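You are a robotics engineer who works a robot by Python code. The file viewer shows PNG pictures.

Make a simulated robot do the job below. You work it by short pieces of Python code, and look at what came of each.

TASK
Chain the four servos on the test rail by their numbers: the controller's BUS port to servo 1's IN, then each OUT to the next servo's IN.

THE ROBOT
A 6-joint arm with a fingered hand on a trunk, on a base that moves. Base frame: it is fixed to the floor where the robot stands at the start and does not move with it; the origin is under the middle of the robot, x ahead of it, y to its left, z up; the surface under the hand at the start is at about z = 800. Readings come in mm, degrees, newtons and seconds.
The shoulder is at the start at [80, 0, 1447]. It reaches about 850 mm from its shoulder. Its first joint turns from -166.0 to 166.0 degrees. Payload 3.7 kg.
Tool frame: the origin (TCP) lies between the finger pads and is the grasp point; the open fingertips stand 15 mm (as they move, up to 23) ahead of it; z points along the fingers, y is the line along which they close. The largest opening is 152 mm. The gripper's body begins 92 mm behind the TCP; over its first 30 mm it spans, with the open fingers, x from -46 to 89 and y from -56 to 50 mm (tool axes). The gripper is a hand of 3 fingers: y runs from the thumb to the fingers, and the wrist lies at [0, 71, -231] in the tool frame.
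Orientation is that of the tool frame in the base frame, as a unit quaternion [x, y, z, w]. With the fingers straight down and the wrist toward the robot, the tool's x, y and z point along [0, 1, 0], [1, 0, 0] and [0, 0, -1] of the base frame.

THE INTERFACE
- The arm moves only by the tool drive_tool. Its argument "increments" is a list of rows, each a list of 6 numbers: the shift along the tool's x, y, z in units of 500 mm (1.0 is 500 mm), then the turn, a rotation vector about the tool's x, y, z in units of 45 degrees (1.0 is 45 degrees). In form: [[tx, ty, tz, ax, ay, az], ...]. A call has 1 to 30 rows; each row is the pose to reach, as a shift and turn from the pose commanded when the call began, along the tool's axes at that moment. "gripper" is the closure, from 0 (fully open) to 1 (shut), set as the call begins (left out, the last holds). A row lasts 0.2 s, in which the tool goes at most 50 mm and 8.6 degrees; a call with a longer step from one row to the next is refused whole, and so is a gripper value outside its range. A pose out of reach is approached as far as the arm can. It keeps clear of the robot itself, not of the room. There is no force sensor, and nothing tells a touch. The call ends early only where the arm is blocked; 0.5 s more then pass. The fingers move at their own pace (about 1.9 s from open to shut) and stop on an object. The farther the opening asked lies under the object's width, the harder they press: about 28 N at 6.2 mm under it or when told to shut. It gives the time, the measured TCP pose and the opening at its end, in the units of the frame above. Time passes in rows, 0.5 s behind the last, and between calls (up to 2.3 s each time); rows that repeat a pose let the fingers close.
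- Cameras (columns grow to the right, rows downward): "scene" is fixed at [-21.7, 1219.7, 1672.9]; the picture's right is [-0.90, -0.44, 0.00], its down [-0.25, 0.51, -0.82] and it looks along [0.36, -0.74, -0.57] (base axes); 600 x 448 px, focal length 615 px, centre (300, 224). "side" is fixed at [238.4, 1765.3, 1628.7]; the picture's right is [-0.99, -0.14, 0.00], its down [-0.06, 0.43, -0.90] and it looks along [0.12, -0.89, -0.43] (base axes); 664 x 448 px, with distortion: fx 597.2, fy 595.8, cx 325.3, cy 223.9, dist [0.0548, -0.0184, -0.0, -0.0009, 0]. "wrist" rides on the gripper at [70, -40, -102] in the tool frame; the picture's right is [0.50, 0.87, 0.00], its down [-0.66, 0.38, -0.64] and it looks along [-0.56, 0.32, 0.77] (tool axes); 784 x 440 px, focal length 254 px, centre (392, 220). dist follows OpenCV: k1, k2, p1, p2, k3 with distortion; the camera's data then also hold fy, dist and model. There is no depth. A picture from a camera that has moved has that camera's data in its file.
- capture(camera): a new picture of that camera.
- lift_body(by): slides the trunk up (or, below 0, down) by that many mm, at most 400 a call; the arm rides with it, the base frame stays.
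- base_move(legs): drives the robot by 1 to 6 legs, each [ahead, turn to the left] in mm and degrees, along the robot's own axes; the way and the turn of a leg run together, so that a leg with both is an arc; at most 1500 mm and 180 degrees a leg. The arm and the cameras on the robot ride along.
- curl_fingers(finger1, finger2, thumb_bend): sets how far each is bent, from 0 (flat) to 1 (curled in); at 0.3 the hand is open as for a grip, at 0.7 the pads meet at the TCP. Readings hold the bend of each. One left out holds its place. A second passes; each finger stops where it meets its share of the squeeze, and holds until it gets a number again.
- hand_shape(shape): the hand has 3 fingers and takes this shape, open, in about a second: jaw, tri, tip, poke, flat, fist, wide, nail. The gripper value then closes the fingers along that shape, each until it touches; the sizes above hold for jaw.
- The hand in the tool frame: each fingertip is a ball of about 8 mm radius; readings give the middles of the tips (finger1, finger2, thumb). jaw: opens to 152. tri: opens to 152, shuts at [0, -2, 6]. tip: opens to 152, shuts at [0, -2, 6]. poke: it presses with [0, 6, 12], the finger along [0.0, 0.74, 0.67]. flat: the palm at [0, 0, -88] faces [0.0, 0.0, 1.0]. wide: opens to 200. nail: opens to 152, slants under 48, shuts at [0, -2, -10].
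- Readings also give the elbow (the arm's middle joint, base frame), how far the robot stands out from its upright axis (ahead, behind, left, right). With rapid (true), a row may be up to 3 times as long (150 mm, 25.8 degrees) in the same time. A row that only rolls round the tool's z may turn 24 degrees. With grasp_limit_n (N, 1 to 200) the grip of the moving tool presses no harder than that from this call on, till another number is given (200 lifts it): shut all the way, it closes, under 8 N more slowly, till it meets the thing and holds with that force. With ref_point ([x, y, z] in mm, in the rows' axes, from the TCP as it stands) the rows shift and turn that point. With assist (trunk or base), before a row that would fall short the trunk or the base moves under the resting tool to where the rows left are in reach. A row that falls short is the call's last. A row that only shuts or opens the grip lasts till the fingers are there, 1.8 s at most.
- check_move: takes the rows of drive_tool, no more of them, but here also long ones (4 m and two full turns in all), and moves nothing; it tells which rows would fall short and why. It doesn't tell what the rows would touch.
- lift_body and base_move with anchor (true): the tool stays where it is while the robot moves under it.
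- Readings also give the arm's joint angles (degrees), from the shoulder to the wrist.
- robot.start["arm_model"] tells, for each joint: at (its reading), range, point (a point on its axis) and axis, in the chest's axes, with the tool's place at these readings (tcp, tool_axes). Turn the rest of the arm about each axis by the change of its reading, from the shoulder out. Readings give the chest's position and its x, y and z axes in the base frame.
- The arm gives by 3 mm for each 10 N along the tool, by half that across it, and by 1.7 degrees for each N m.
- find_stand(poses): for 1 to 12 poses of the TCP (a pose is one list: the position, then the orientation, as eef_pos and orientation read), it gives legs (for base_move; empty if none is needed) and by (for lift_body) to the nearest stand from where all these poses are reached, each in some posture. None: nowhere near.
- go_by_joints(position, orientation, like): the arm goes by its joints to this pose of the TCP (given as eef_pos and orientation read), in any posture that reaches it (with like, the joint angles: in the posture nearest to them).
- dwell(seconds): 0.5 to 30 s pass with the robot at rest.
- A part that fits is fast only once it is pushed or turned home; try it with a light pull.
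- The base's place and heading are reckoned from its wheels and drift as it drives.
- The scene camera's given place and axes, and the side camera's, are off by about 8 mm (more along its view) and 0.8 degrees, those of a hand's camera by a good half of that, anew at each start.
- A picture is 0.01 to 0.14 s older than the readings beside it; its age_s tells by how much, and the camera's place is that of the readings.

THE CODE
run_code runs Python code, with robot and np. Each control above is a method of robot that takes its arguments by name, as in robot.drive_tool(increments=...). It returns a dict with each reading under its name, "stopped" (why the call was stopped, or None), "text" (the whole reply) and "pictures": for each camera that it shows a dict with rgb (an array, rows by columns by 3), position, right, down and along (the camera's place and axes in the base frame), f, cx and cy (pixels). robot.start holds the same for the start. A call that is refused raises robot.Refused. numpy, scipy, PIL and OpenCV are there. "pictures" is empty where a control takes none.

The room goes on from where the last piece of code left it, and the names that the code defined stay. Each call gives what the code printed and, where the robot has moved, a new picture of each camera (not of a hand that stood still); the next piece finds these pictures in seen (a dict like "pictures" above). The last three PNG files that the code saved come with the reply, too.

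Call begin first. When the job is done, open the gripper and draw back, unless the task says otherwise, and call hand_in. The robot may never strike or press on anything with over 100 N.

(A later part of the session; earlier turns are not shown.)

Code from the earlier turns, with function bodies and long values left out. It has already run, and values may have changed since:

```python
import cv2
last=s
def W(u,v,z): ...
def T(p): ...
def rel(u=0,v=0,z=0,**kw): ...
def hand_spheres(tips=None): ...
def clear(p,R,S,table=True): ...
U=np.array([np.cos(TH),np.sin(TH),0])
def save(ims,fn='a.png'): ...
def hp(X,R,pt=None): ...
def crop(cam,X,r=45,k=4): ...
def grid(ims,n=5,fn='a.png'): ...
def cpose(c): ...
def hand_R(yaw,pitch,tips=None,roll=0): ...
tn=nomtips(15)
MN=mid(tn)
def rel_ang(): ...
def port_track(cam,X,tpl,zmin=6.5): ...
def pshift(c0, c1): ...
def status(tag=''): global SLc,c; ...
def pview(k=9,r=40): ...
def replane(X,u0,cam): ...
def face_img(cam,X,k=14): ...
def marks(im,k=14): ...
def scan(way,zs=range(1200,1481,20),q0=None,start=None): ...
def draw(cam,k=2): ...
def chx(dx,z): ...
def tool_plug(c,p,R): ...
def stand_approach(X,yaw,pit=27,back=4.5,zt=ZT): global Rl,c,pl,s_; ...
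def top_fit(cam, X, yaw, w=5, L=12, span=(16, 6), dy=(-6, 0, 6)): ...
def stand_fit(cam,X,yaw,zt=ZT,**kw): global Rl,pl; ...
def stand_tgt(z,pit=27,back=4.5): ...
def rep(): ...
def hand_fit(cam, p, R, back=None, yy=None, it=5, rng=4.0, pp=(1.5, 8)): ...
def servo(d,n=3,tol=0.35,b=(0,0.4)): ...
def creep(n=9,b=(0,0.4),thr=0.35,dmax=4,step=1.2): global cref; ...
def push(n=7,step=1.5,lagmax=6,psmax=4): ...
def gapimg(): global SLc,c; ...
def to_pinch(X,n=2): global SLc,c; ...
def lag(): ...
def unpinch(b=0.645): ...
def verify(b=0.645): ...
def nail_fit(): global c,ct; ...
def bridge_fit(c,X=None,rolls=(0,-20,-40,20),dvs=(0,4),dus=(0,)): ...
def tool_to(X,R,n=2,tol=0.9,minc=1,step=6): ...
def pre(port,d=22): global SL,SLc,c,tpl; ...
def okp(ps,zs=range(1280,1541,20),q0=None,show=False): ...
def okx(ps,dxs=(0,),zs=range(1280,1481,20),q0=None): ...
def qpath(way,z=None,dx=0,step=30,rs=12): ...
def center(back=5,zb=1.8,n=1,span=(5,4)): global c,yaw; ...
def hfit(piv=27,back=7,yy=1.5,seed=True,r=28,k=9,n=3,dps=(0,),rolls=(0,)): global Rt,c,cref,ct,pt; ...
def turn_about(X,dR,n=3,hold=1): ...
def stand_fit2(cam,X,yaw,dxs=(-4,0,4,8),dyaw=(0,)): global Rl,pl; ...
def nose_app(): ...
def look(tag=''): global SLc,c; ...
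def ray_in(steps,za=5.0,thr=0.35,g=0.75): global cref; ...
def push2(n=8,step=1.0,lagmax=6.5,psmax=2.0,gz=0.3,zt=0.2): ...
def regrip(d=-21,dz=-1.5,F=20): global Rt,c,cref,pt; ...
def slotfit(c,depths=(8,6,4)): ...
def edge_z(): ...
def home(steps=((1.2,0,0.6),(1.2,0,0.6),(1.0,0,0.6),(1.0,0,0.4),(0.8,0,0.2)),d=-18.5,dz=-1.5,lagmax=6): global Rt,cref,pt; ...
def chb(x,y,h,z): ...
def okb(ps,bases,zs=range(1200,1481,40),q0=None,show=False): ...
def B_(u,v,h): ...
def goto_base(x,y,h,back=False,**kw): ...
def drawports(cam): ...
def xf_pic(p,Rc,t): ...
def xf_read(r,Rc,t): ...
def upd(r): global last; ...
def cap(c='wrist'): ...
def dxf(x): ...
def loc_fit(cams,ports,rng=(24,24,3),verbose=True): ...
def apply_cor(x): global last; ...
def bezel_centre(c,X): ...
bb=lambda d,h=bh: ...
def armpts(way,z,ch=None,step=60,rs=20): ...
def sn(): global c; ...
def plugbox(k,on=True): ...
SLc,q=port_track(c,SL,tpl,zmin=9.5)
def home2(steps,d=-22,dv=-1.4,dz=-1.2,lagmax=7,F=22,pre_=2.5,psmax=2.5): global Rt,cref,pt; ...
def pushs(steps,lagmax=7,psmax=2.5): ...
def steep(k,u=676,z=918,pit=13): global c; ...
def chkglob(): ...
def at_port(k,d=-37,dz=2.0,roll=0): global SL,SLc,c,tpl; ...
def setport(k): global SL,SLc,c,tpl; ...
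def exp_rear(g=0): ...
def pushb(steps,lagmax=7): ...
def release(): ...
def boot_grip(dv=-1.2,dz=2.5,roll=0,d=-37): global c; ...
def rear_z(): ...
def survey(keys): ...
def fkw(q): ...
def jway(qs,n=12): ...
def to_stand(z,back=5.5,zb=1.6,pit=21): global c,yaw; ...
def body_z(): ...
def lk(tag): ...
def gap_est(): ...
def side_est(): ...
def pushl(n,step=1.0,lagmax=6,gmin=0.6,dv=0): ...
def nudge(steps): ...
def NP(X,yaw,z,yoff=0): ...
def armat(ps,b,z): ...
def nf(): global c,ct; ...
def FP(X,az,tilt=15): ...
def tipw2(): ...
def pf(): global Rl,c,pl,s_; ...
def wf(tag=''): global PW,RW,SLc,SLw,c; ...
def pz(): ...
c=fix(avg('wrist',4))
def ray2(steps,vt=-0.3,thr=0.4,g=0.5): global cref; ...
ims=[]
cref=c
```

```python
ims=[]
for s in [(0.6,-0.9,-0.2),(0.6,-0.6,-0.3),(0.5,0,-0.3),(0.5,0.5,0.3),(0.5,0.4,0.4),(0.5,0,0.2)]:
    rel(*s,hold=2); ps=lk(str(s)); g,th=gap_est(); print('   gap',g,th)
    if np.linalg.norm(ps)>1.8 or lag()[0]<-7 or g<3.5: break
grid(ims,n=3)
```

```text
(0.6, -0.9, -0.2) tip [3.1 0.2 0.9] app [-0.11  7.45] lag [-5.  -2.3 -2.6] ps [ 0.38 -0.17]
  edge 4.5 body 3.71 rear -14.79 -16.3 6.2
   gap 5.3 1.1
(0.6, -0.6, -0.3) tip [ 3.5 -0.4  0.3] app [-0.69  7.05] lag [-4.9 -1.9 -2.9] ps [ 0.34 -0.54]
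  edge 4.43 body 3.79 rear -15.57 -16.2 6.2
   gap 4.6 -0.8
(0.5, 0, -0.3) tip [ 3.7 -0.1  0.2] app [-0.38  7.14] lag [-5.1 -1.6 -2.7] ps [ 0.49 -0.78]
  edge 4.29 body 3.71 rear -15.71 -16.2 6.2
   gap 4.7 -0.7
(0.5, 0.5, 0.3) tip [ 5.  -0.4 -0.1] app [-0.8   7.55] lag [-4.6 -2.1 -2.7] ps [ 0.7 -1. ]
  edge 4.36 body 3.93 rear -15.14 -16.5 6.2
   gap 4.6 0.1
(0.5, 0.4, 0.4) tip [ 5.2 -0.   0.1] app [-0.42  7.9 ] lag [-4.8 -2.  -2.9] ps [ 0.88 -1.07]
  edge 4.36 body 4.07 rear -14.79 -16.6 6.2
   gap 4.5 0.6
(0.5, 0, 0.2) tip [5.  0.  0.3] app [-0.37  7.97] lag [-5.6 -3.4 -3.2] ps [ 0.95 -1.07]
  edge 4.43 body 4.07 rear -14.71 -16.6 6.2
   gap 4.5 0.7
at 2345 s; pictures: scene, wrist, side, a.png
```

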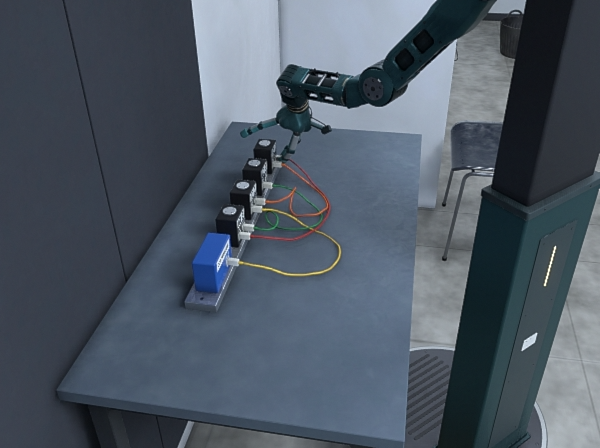

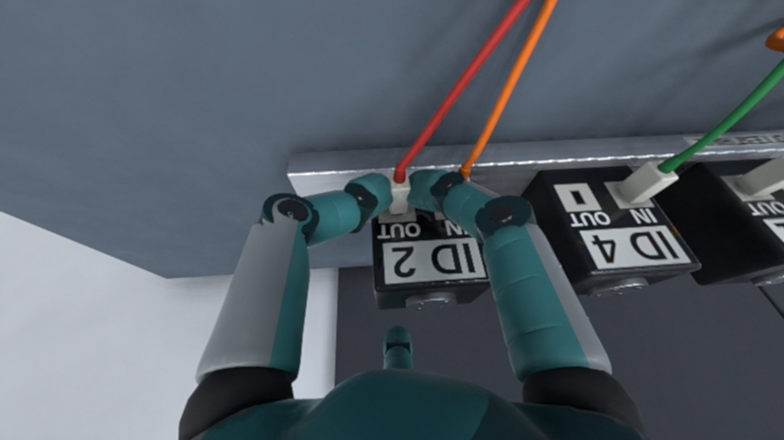

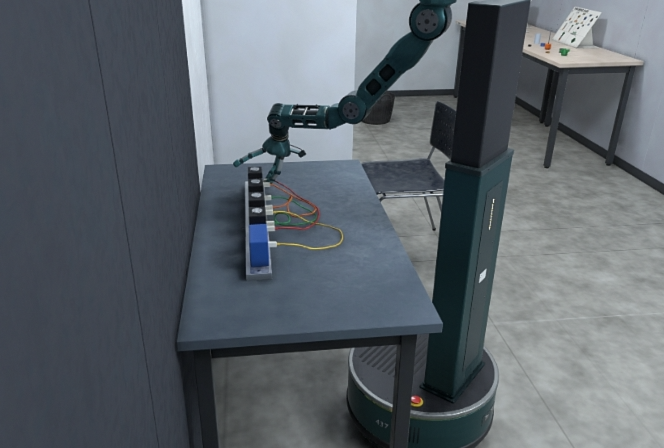

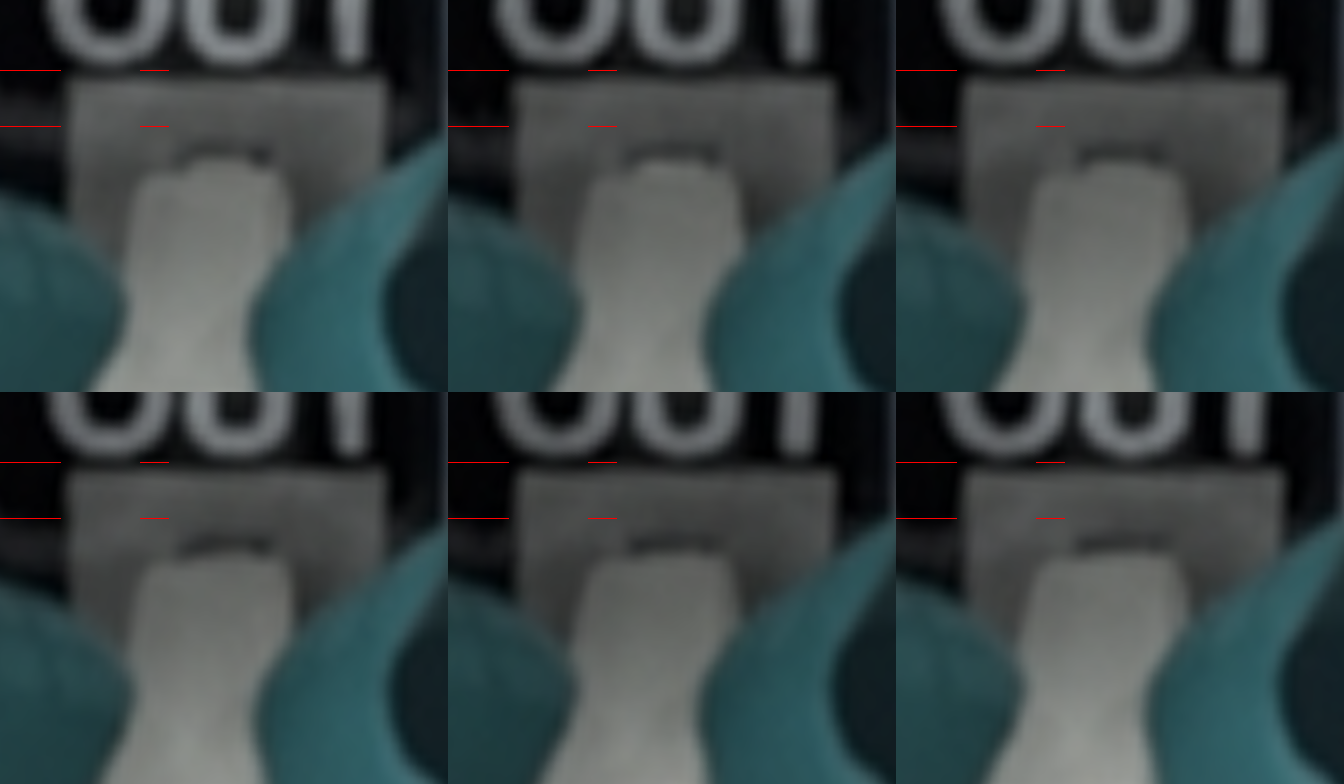

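```python
ims=[]
rel(-3.6,-0.8,0.2,hold=2); lk('unload'); print(gap_est())
unpinch(0.656); lk('open'); print(gap_est())
S=hand_spheres(); X_=SLc+W(-37,-1.2,1.5)
for ro in (0,3,6): print(ro,clear(*hp(X_,hand_R(0,22,tn,ro),MN),S),clear(*hp(X_+6*U,hand_R(0,22,tn,ro),MN),S))
ims.append(cv2.resize(crop(c,SLc-20*U,r=40,k=6),(448,392))); grid(ims,n=3)
```

```text
unload tip [ 4.8 -0.5  1.3] app [-0.85  8.76] lag [-1.9 -2.3 -3.1] ps [ 0.67 -0.02]
  edge 4.64 body 4.57 rear -13.0 -16.5 6.2
(np.float64(4.3), np.float64(2.4))
bend [0.66, 0.0, 0.66] tips [[11.6, 7.1, 9.4], [-99.6, 57.7, -12.7], [0.3, -17.9, 7.0]]
bend [0.65, 0.0, 0.65] tips [[16.1, 8.8, 7.6], [-99.6, 57.7, -12.7], [-0.3, -18.4, 6.4]]
open tip [ 6.2 -0.8  1.6] app [-1.27  9.94] lag [-0.9 -2.6 -3.2] ps [-4.16 -6.54]
  edge 4.21 body 3.36 rear -17.21 -16.9 15.9
(np.float64(4.9), np.float64(-1.7))
0 (-1.1814479364204757, 'c2in') (-1.1814479364204757, 'c2in')
3 (-0.06816918271032435, 'c2in') (-0.06816918271032435, 'c2in')
6 (1.1586864146147846, 'c2in') (1.1586864146147846, 'c2in')
at 2349 s; pictures: scene, wrist, side, a.png
```

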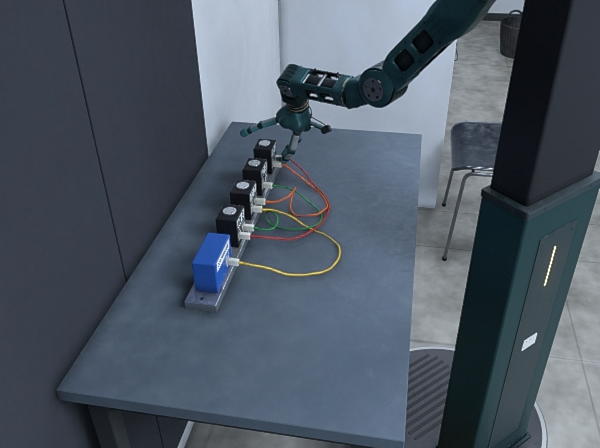

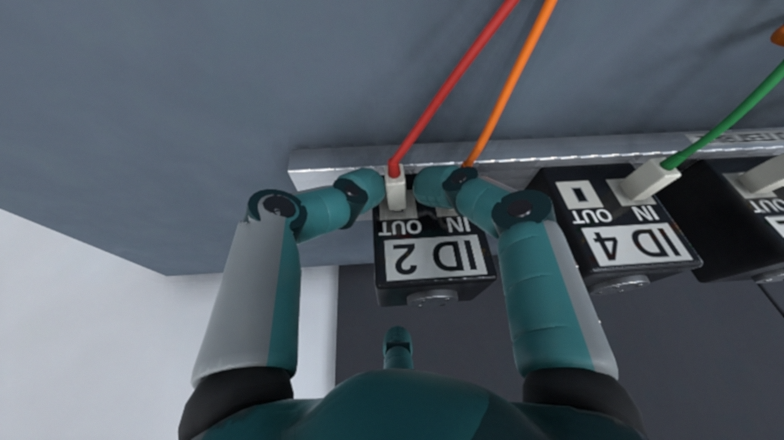

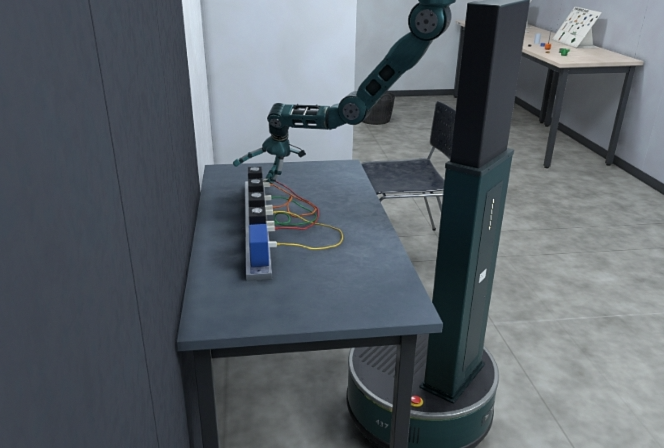

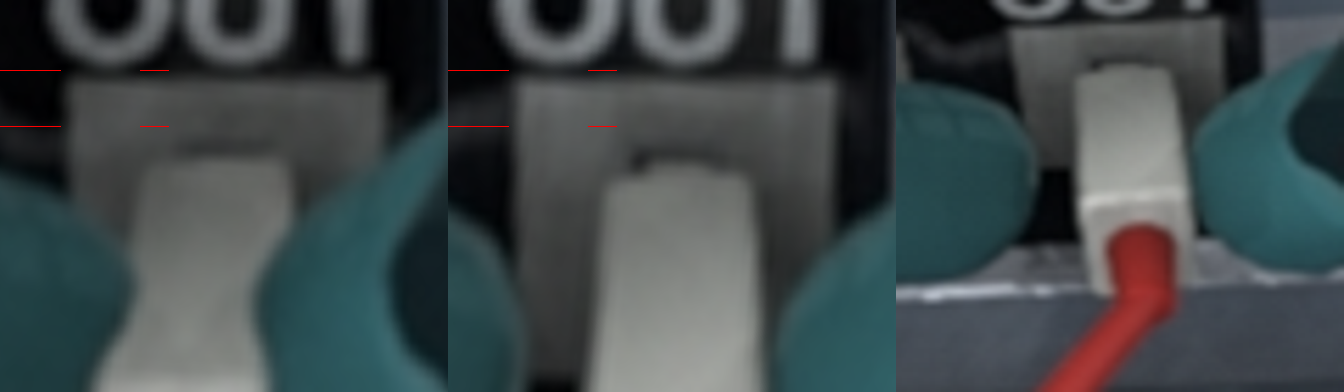

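```python
to_pinch(W(-37,-2.2,1.5),n=2); ims=[gapimg()]; g,th=gap_est(); print(g,th)
i2=boot_grip(dv=-2.0,dz=1.8+np.sin(np.radians(th))*(32+g),roll=3,d=-32.3-g); print(gap_est())
ims.append(gapimg()); save(ims,'b.png'); save(i2)
```

```text
to_pinch [-16.1  -0.1  -5.3] 0.26
to_pinch [ 0.6 -0.4 -0. ] 0.19
4.9 -1.5
bend [0.66, 0.0, 0.66] tips [[14.4, 8.5, 6.5], [-99.6, 57.7, -12.7], [0.6, -15.7, 6.1]]
to_pinch [-0.3  0.3 -1.1] 0.21
to_pinch [-0.3 -0.2  1.6] 0.21
bend [0.68, 0.0, 0.7] tips [[10.6, 6.5, 6.9], [-99.6, 57.7, -12.7], [0.0, -10.3, 6.8]]
4.36 -11.64 -6.8 4.3 [-1.5 -2.6 -2.6]
(np.float64(5.6), np.float64(-1.1))
at 2354 s; pictures: scene, wrist, side, b.png, a.png
```

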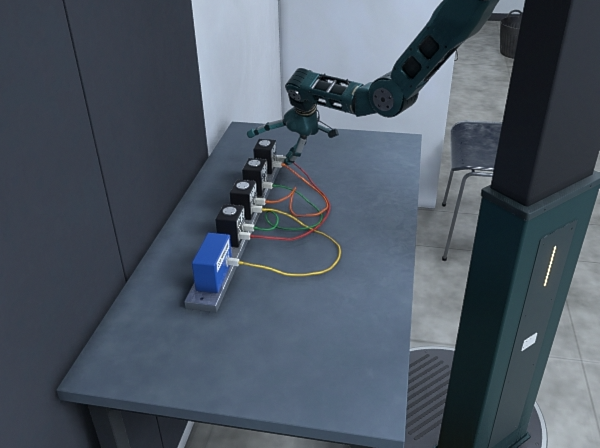

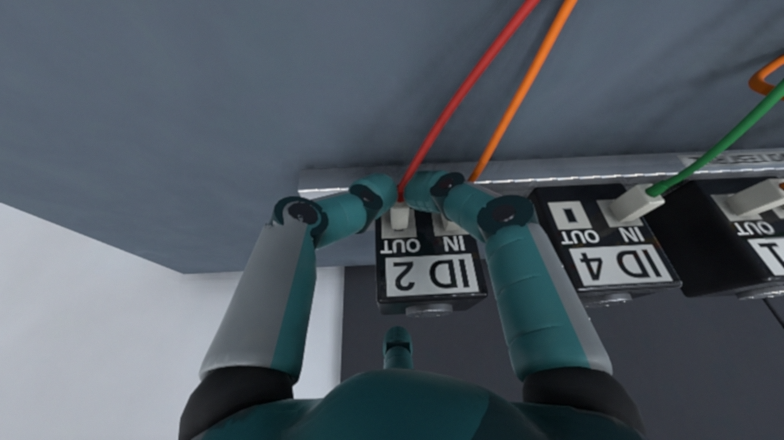

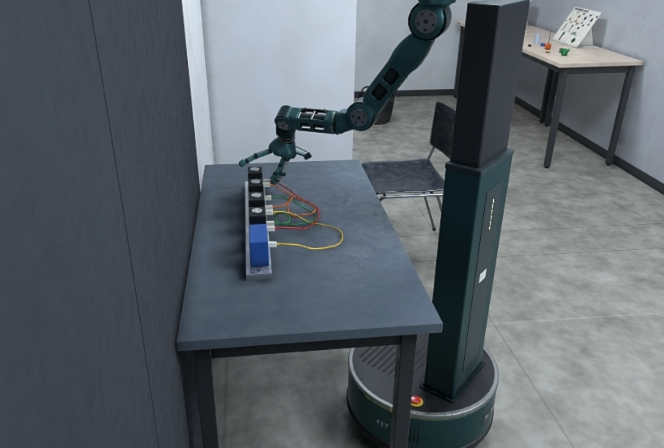

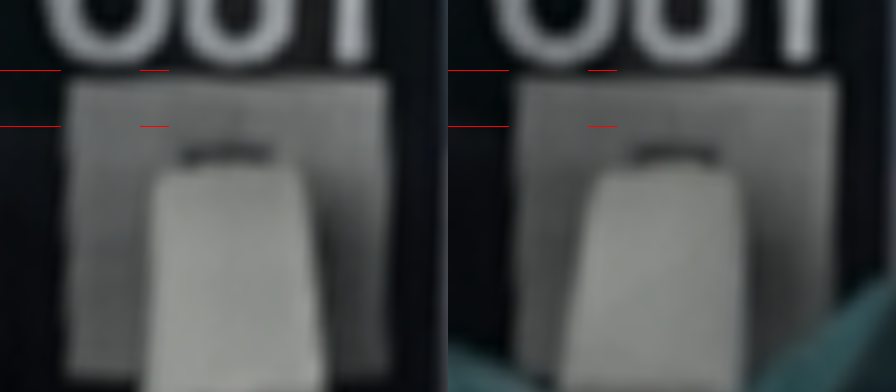

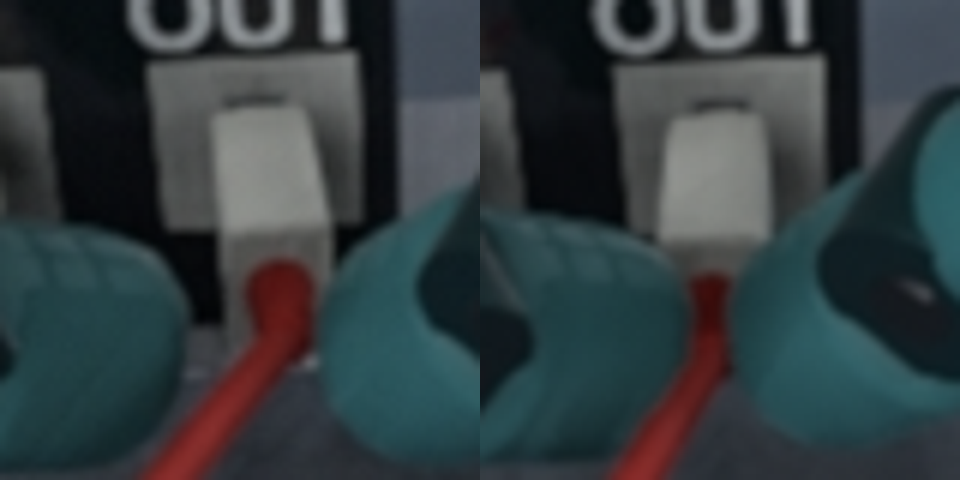

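```python
ims=[]
for s in [(1,0,-0.1)]*8:
    ims+=pushb([s])
    if lag()[0]<-6.8 or last['opening']>6.5 or edge_z()>6.9: break
grid(ims,n=4)
```

```text
(1, 0, -0.1) edge 4.36 rear -11.57 -6.8 lag [-1.4 -2.2 -2.8] pinch [-37.1  -1.2   1.4] 4.1
(1, 0, -0.1) edge 4.36 rear -13.36 -6.8 lag [-2.6 -2.3 -3.2] pinch [-37.2  -1.9   1.4] 3.8
(1, 0, -0.1) edge 4.07 rear -13.64 -6.8 lag [-3.3 -2.4 -3.5] pinch [-36.9  -2.    1. ] 3.9
(1, 0, -0.1) edge 4.36 rear -14.07 -6.8 lag [-4.6 -2.7 -3. ] pinch [-37.2  -2.1   0.8] 3.9
(1, 0, -0.1) edge 4.29 rear -14.14 -6.8 lag [-5.6 -2.7 -3. ] pinch [-37.2  -2.1   0.8] 3.9
(1, 0, -0.1) edge 4.36 rear -15.0 -6.8 lag [-6.1 -2.  -4.3] pinch [-36.6  -2.1  -0.1] 4.1
(1, 0, -0.1) edge 4.36 rear -15.29 -6.8 lag [-6.7 -1.8 -4.4] pinch [-36.3  -1.8  -0.4] 4.1
at 2360 s; pictures: scene, wrist, side, a.png
```

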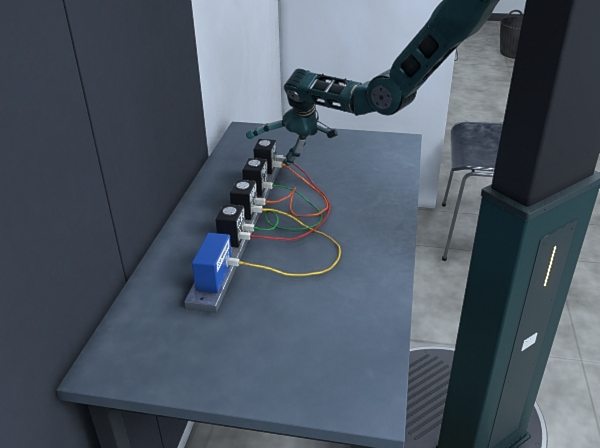

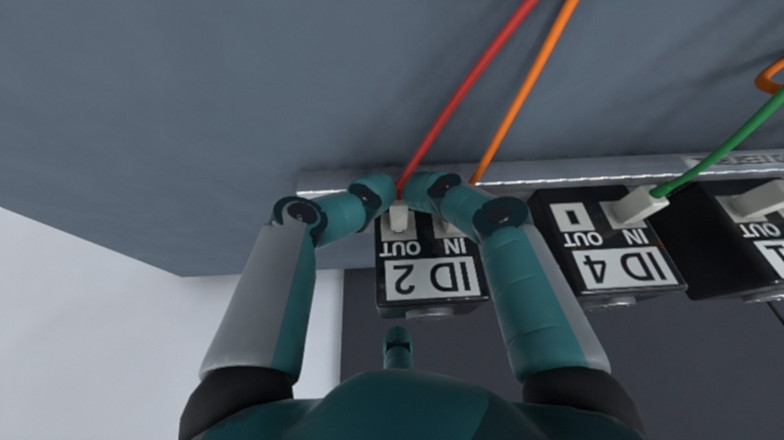

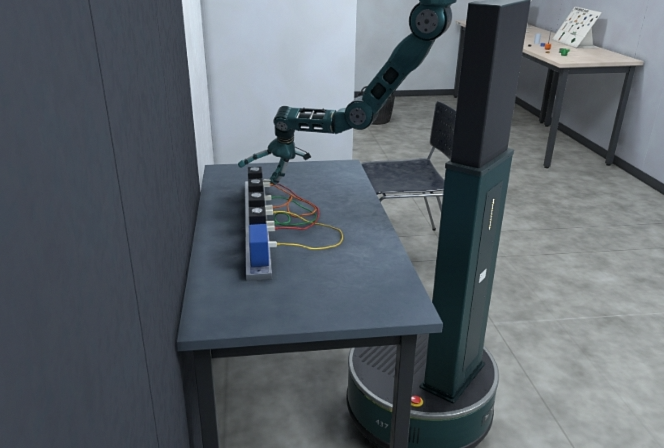

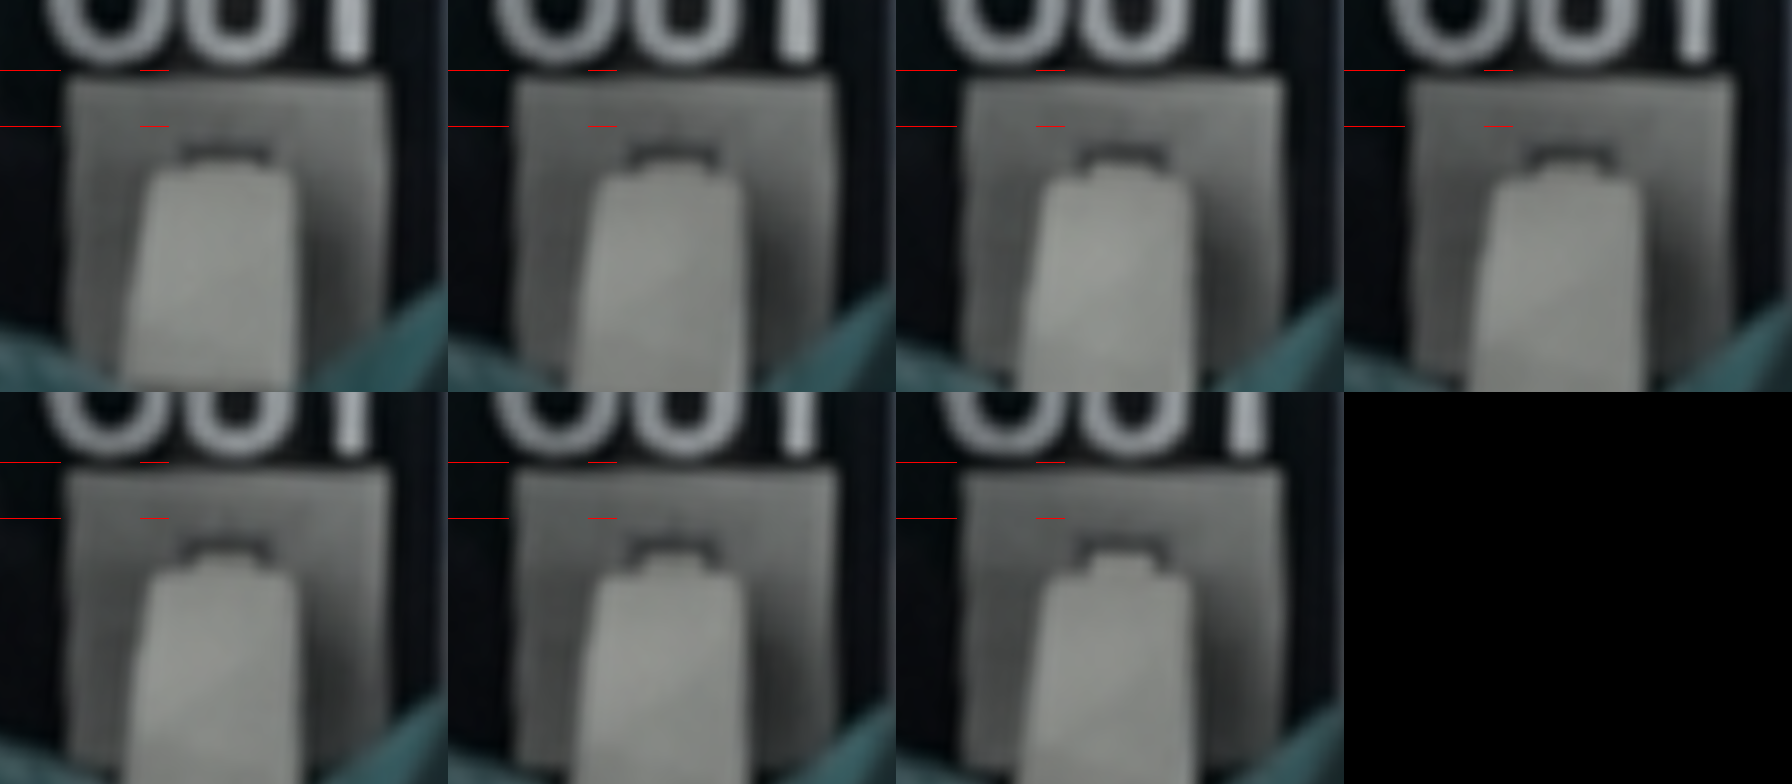

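```python
ims=[]
for s in [(-0.3,0,0.9),(0,0,0.9),(0,0,0.8),(0.2,0,0.7),(0.4,0,0.6),(0.5,0,0.5)]:
    ims+=pushb([s],lagmax=9); print('    ',gap_est())
    if last['opening']>6.5 or edge_z()>5.2 or rear_z()>-10: break
grid(ims,n=3)
```

```text
(-0.3, 0, 0.9) edge 4.43 rear -14.64 -7.0 lag [-6.2 -2.8 -4.1] pinch [-36.   -1.7   0.4] 4.1
     (np.float64(5.0), np.float64(-5.4))
(0, 0, 0.9) edge 4.14 rear -13.64 -7.1 lag [-6.5 -2.4 -4.3] pinch [-36.5  -1.8   1.7] 4.1
     (np.float64(5.0), np.float64(-3.8))
(0, 0, 0.8) edge 4.57 rear -11.71 -7.5 lag [-5.1 -1.5 -3.7] pinch [-34.8  -1.8   2.2] 4.1
     (np.float64(4.9), np.float64(-0.7))
(0.2, 0, 0.7) edge 4.79 rear -10.21 -7.7 lag [-4.3 -2.9 -2.6] pinch [-34.3  -1.9   3.2] 4.2
     (np.float64(4.1), np.float64(0.9))
(0.4, 0, 0.6) edge 4.79 rear -10.21 -7.7 lag [-4.7 -2.9 -3.2] pinch [-34.3  -1.9   3.2] 4.2
     (np.float64(4.1), np.float64(0.9))
(0.5, 0, 0.5) edge 4.79 rear -10.07 -7.8 lag [-4.8 -2.8 -3.6] pinch [-34.   -1.9   3.3] 4.0
     (np.float64(4.2), np.float64(1.3))
at 2364 s; pictures: scene, wrist, side, a.png
```

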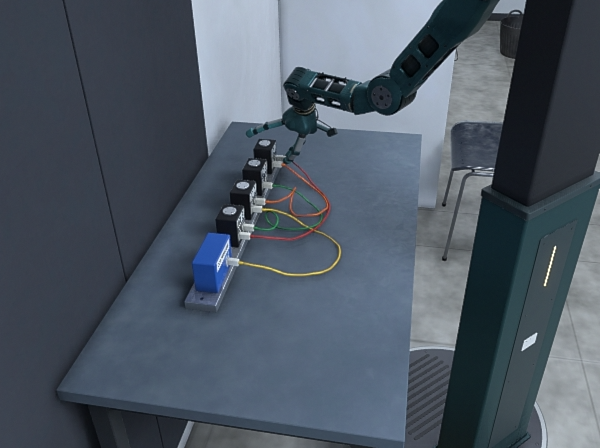

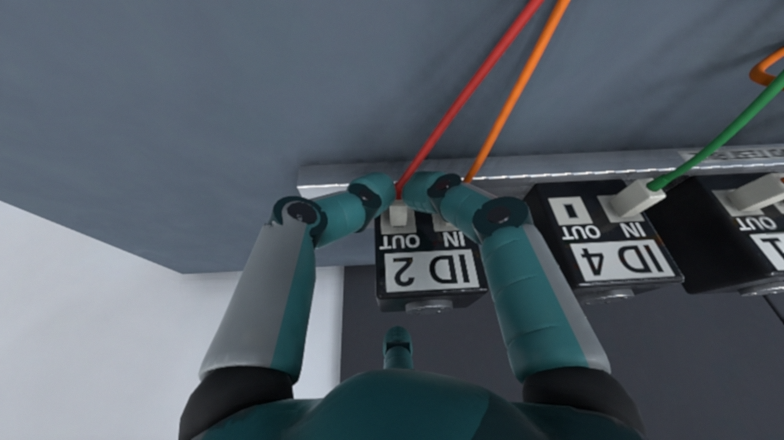

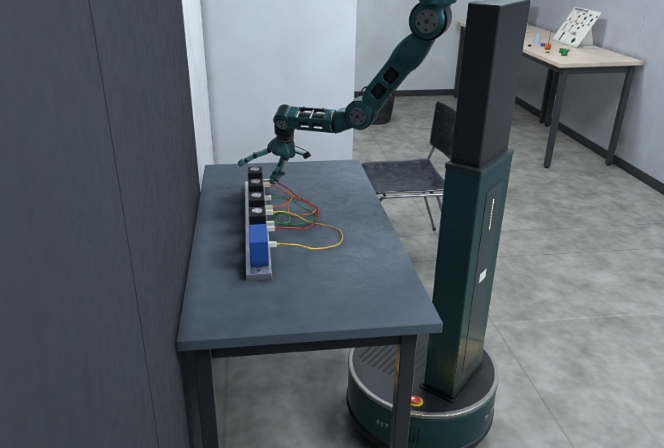

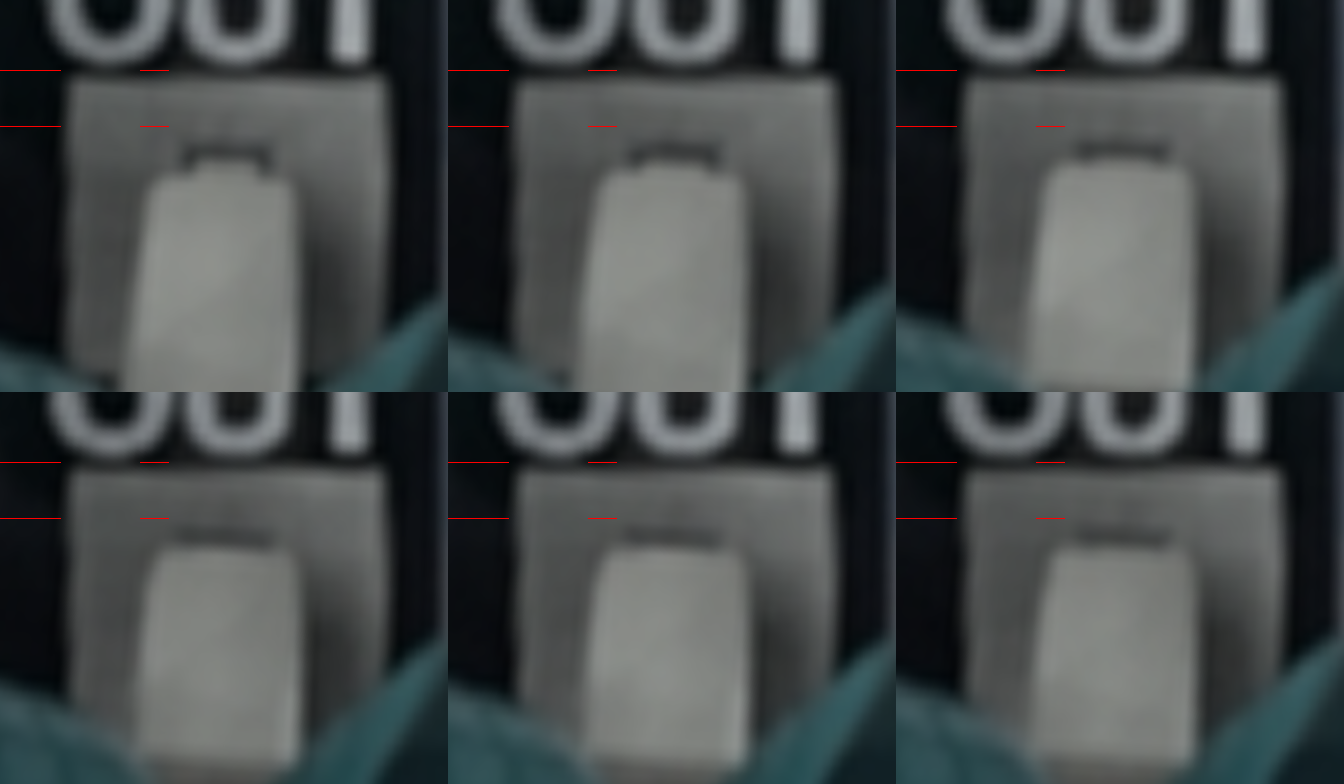

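```python
ims=pushb([(0.9,0,0.1),(0.9,0,0.1)],lagmax=9)
print(gap_est())
ims.append(crop(c,SLc-20*U,r=40,k=6))
save(ims)
```

```text
(0.9, 0, 0.1) edge 4.79 rear -10.21 -7.8 lag [-6.4 -3.6 -3.9] pinch [-34.5  -2.6   3.8] 4.0
(0.9, 0, 0.1) edge 5.0 rear -11.64 -8.6 lag [-0.9 -3.7 -3.6] pinch [-28.1  -2.9   5.3] 4.2
(np.float64(3.0), np.float64(-0.7))
Traceback (most recent call last):
  File "code483", line 4, in <module>
    save(ims)
    ~~~~^^^^^
  File "code20", line 97, in save
    def save(ims,fn='a.png'): Image.fromarray(np.hstack(ims)).save(fn)
                                              ~~~~~~~~~^^^^^
ValueError: all the input array dimensions except for the concatenation axis must match exactly, but along dimension 0, the array at index 0 has size 392 and the array at index 2 has size 480
at 2366 s; pictures: scene, wrist, side
```

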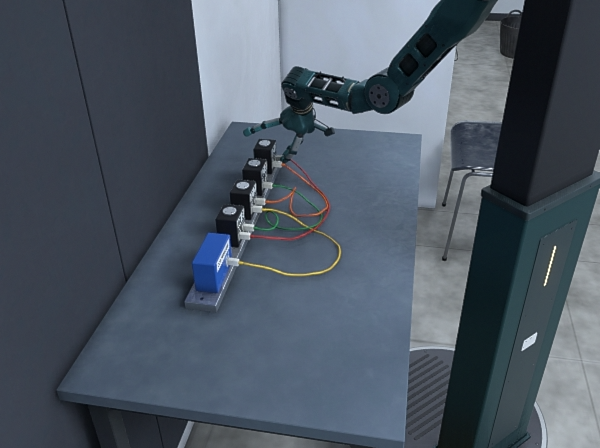

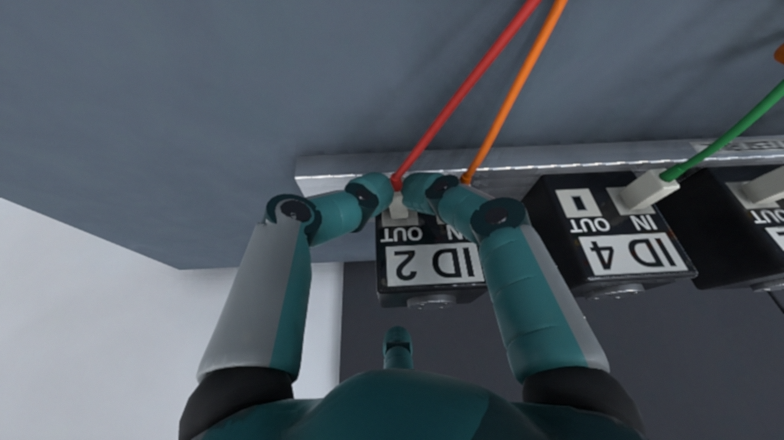

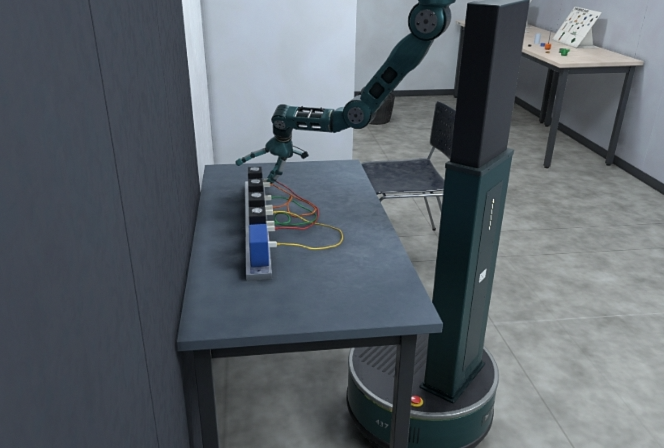

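```python
save(ims[:2],'b.png'); save([crop(c,SLc-20*U,r=40,k=9)])
print(last['opening'],last.get('finger_bend'), [k for k in last.keys()])
print(edge_z(),body_z(),rear_z(),exp_rear())
```

```text
4.2 None ['stopped', 'text', 'time_s', 'eef_pos', 'orientation', 'opening', 'shape', 'bend', 'fingertips', 'joint angles', 'elbow', "joints allow a turn about the tool's z of", 'trunk travel left (down, up)', 'robot x, y, heading', 'stands out', 'chest position', 'chest axes', 'pictures']
5.0 5.0 -11.64 -8.6
at 2366 s; pictures: b.png, a.png
```

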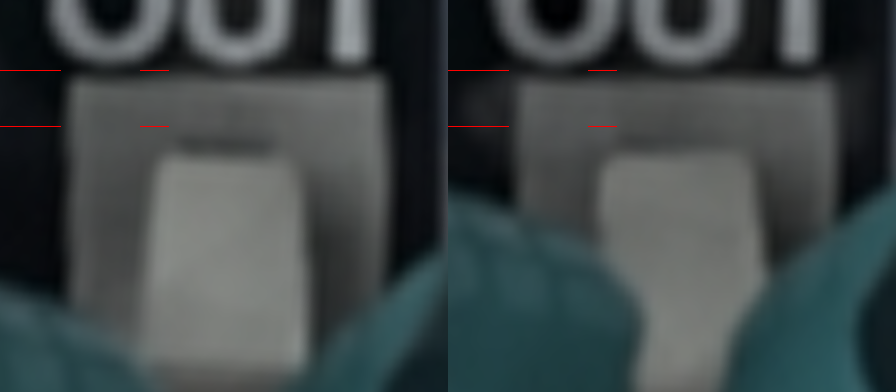

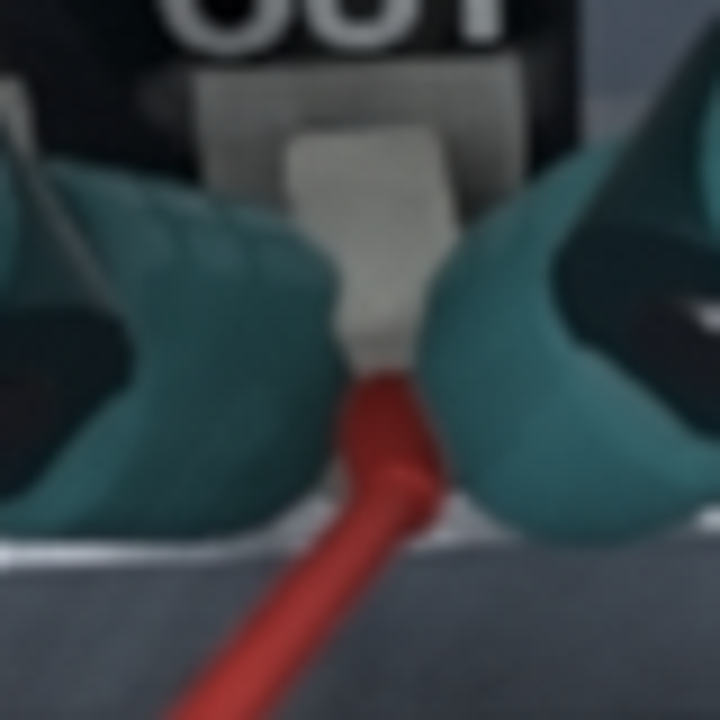

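```python
unpinch(0.654); i1=gapimg(); print(edge_z(),body_z(),rear_z(),exp_rear(),lag(),gap_est())
i2=crop(c,SLc-20*U,r=40,k=6)
rel(-7,0,0,hold=2); i3=gapimg(); print(edge_z(),body_z(),rear_z(),exp_rear(),lag(),gap_est())
i4=crop(c,SLc-20*U,r=40,k=6)
ph,Rh=cpose(c); print(T(ph+Rh@MN-SLc).round(1))
save([i1,i3],'b.png'); save([i2,i4])
```

```text
bend [0.65, 0.0, 0.66] tips [[14.2, 8.5, 7.2], [-99.6, 57.7, -12.7], [-0.9, -17.4, 6.3]]
bend [0.65, 0.0, 0.65] tips [[14.7, 9.0, 6.9], [-99.6, 57.7, -12.7], [-0.2, -18.7, 5.5]]
4.71 4.71 -12.93 -8.6 [-0.5 -2.3 -3.8] (np.float64(3.0), np.float64(-2.6))
4.71 4.64 -11.0 -7.8 [-1.2 -2.1 -2.4] (np.float64(3.8), np.float64(-0.2))
[-34.8  -3.    5.5]
at 2370 s; pictures: scene, wrist, side, b.png, a.png
```

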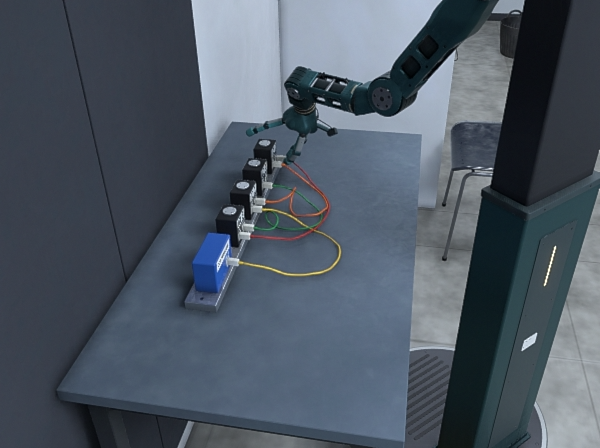

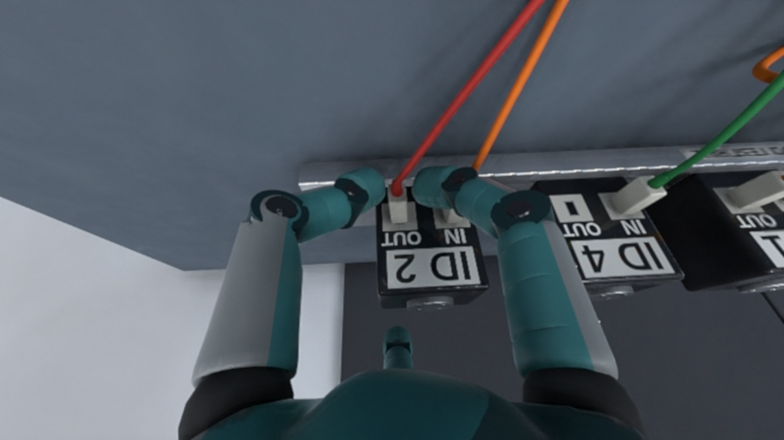

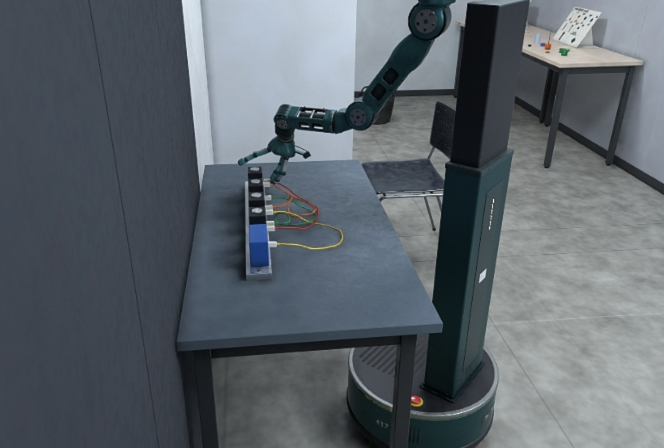

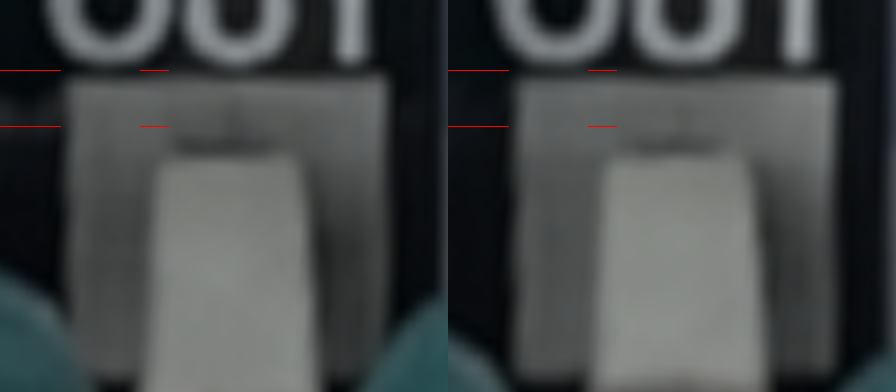

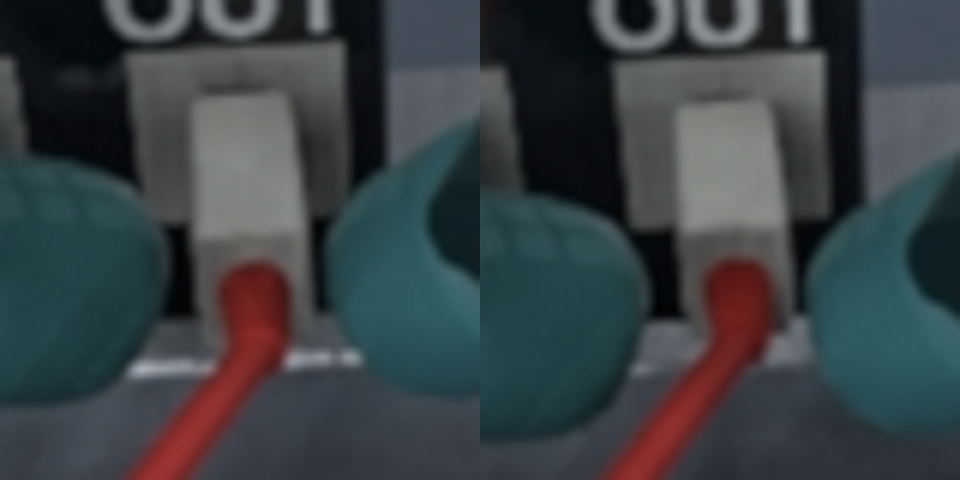

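```python
rel(-2,0,-1,hold=1)
i2=boot_grip(dv=-2.4,dz=1.5,roll=3,d=-37)
ph,Rh=cpose(c); print(T(ph+Rh@MN-SLc).round(1),gap_est())
save(i2)
```

```text
bend [0.66, 0.0, 0.66] tips [[14.3, 7.2, 6.5], [-99.6, 57.7, -12.7], [0.7, -16.4, 5.5]]
to_pinch [-0.3  0.8 -3.4] 0.2
to_pinch [ 0.7 -0.9  1.1] 0.21
bend [0.68, 0.0, 0.69] tips [[10.2, 6.4, 6.3], [-99.6, 57.7, -12.7], [0.6, -9.8, 6.4]]
4.79 -9.86 -7.0 3.4 [-1.1 -2.9 -2.8]
[-36.8  -2.8   2.4] (np.float64(4.0), np.float64(0.2))
at 2375 s; pictures: scene, wrist, side, a.png
```

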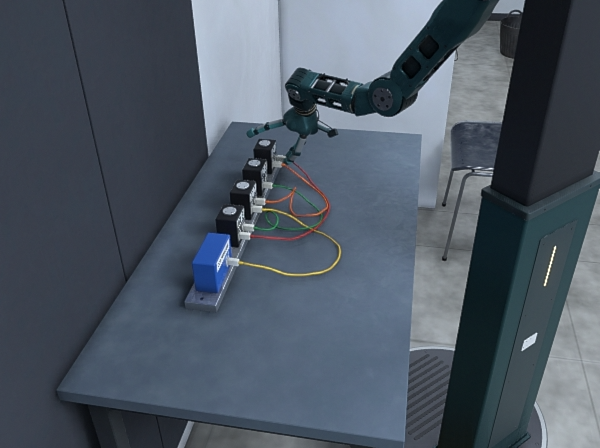

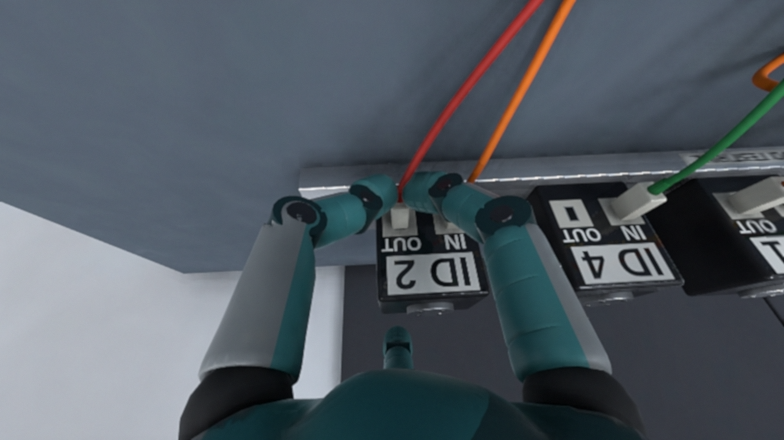

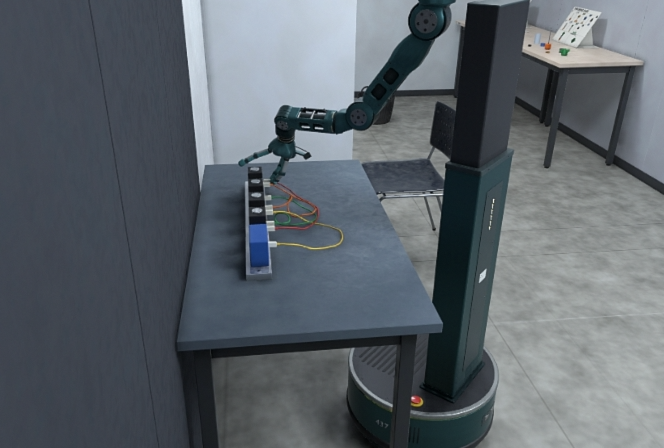

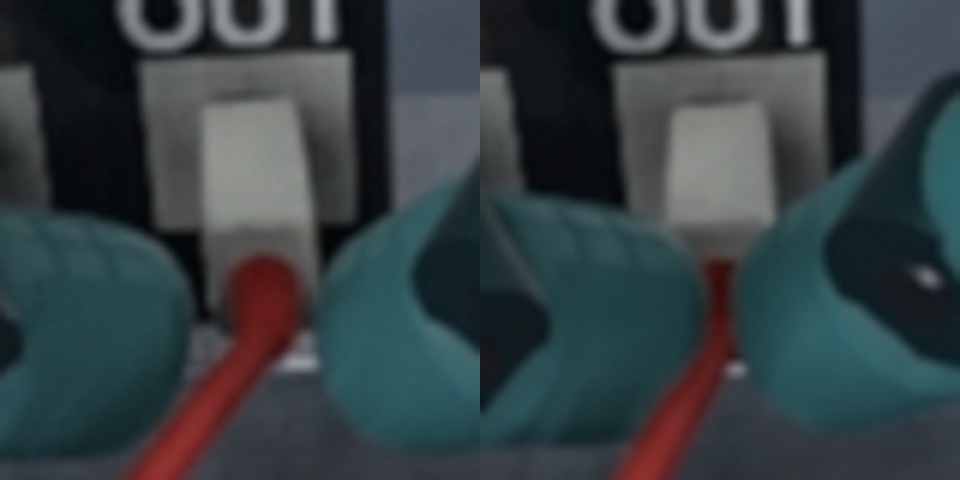

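```python
ims=pushb([(2,0,0),(1.2,0,0),(1,0,0),(0.9,0,0)],lagmax=9)
print(gap_est())
save(ims,'b.png'); save([crop(c,SLc-20*U,r=40,k=7)])
```

```text
(2, 0, 0) edge 4.71 rear -10.57 -7.0 lag [-2.1 -3.3 -3. ] pinch [-35.7  -2.5   1.6] 3.6
(1.2, 0, 0) edge 4.57 rear -11.14 -7.0 lag [-2.9 -3.4 -3.5] pinch [-35.3  -2.7   1. ] 3.7
(1, 0, 0) edge 4.71 rear -10.57 -7.2 lag [-3.3 -1.9 -3.2] pinch [-34.4  -2.    1.1] 3.7
(0.9, 0, 0) edge 4.64 rear -11.64 -7.3 lag [-4.  -2.1 -2.9] pinch [-34.2  -2.2   1.5] 3.6
(np.float64(3.8), np.float64(-2.0))
at 2378 s; pictures: scene, wrist, side, b.png, a.png
```

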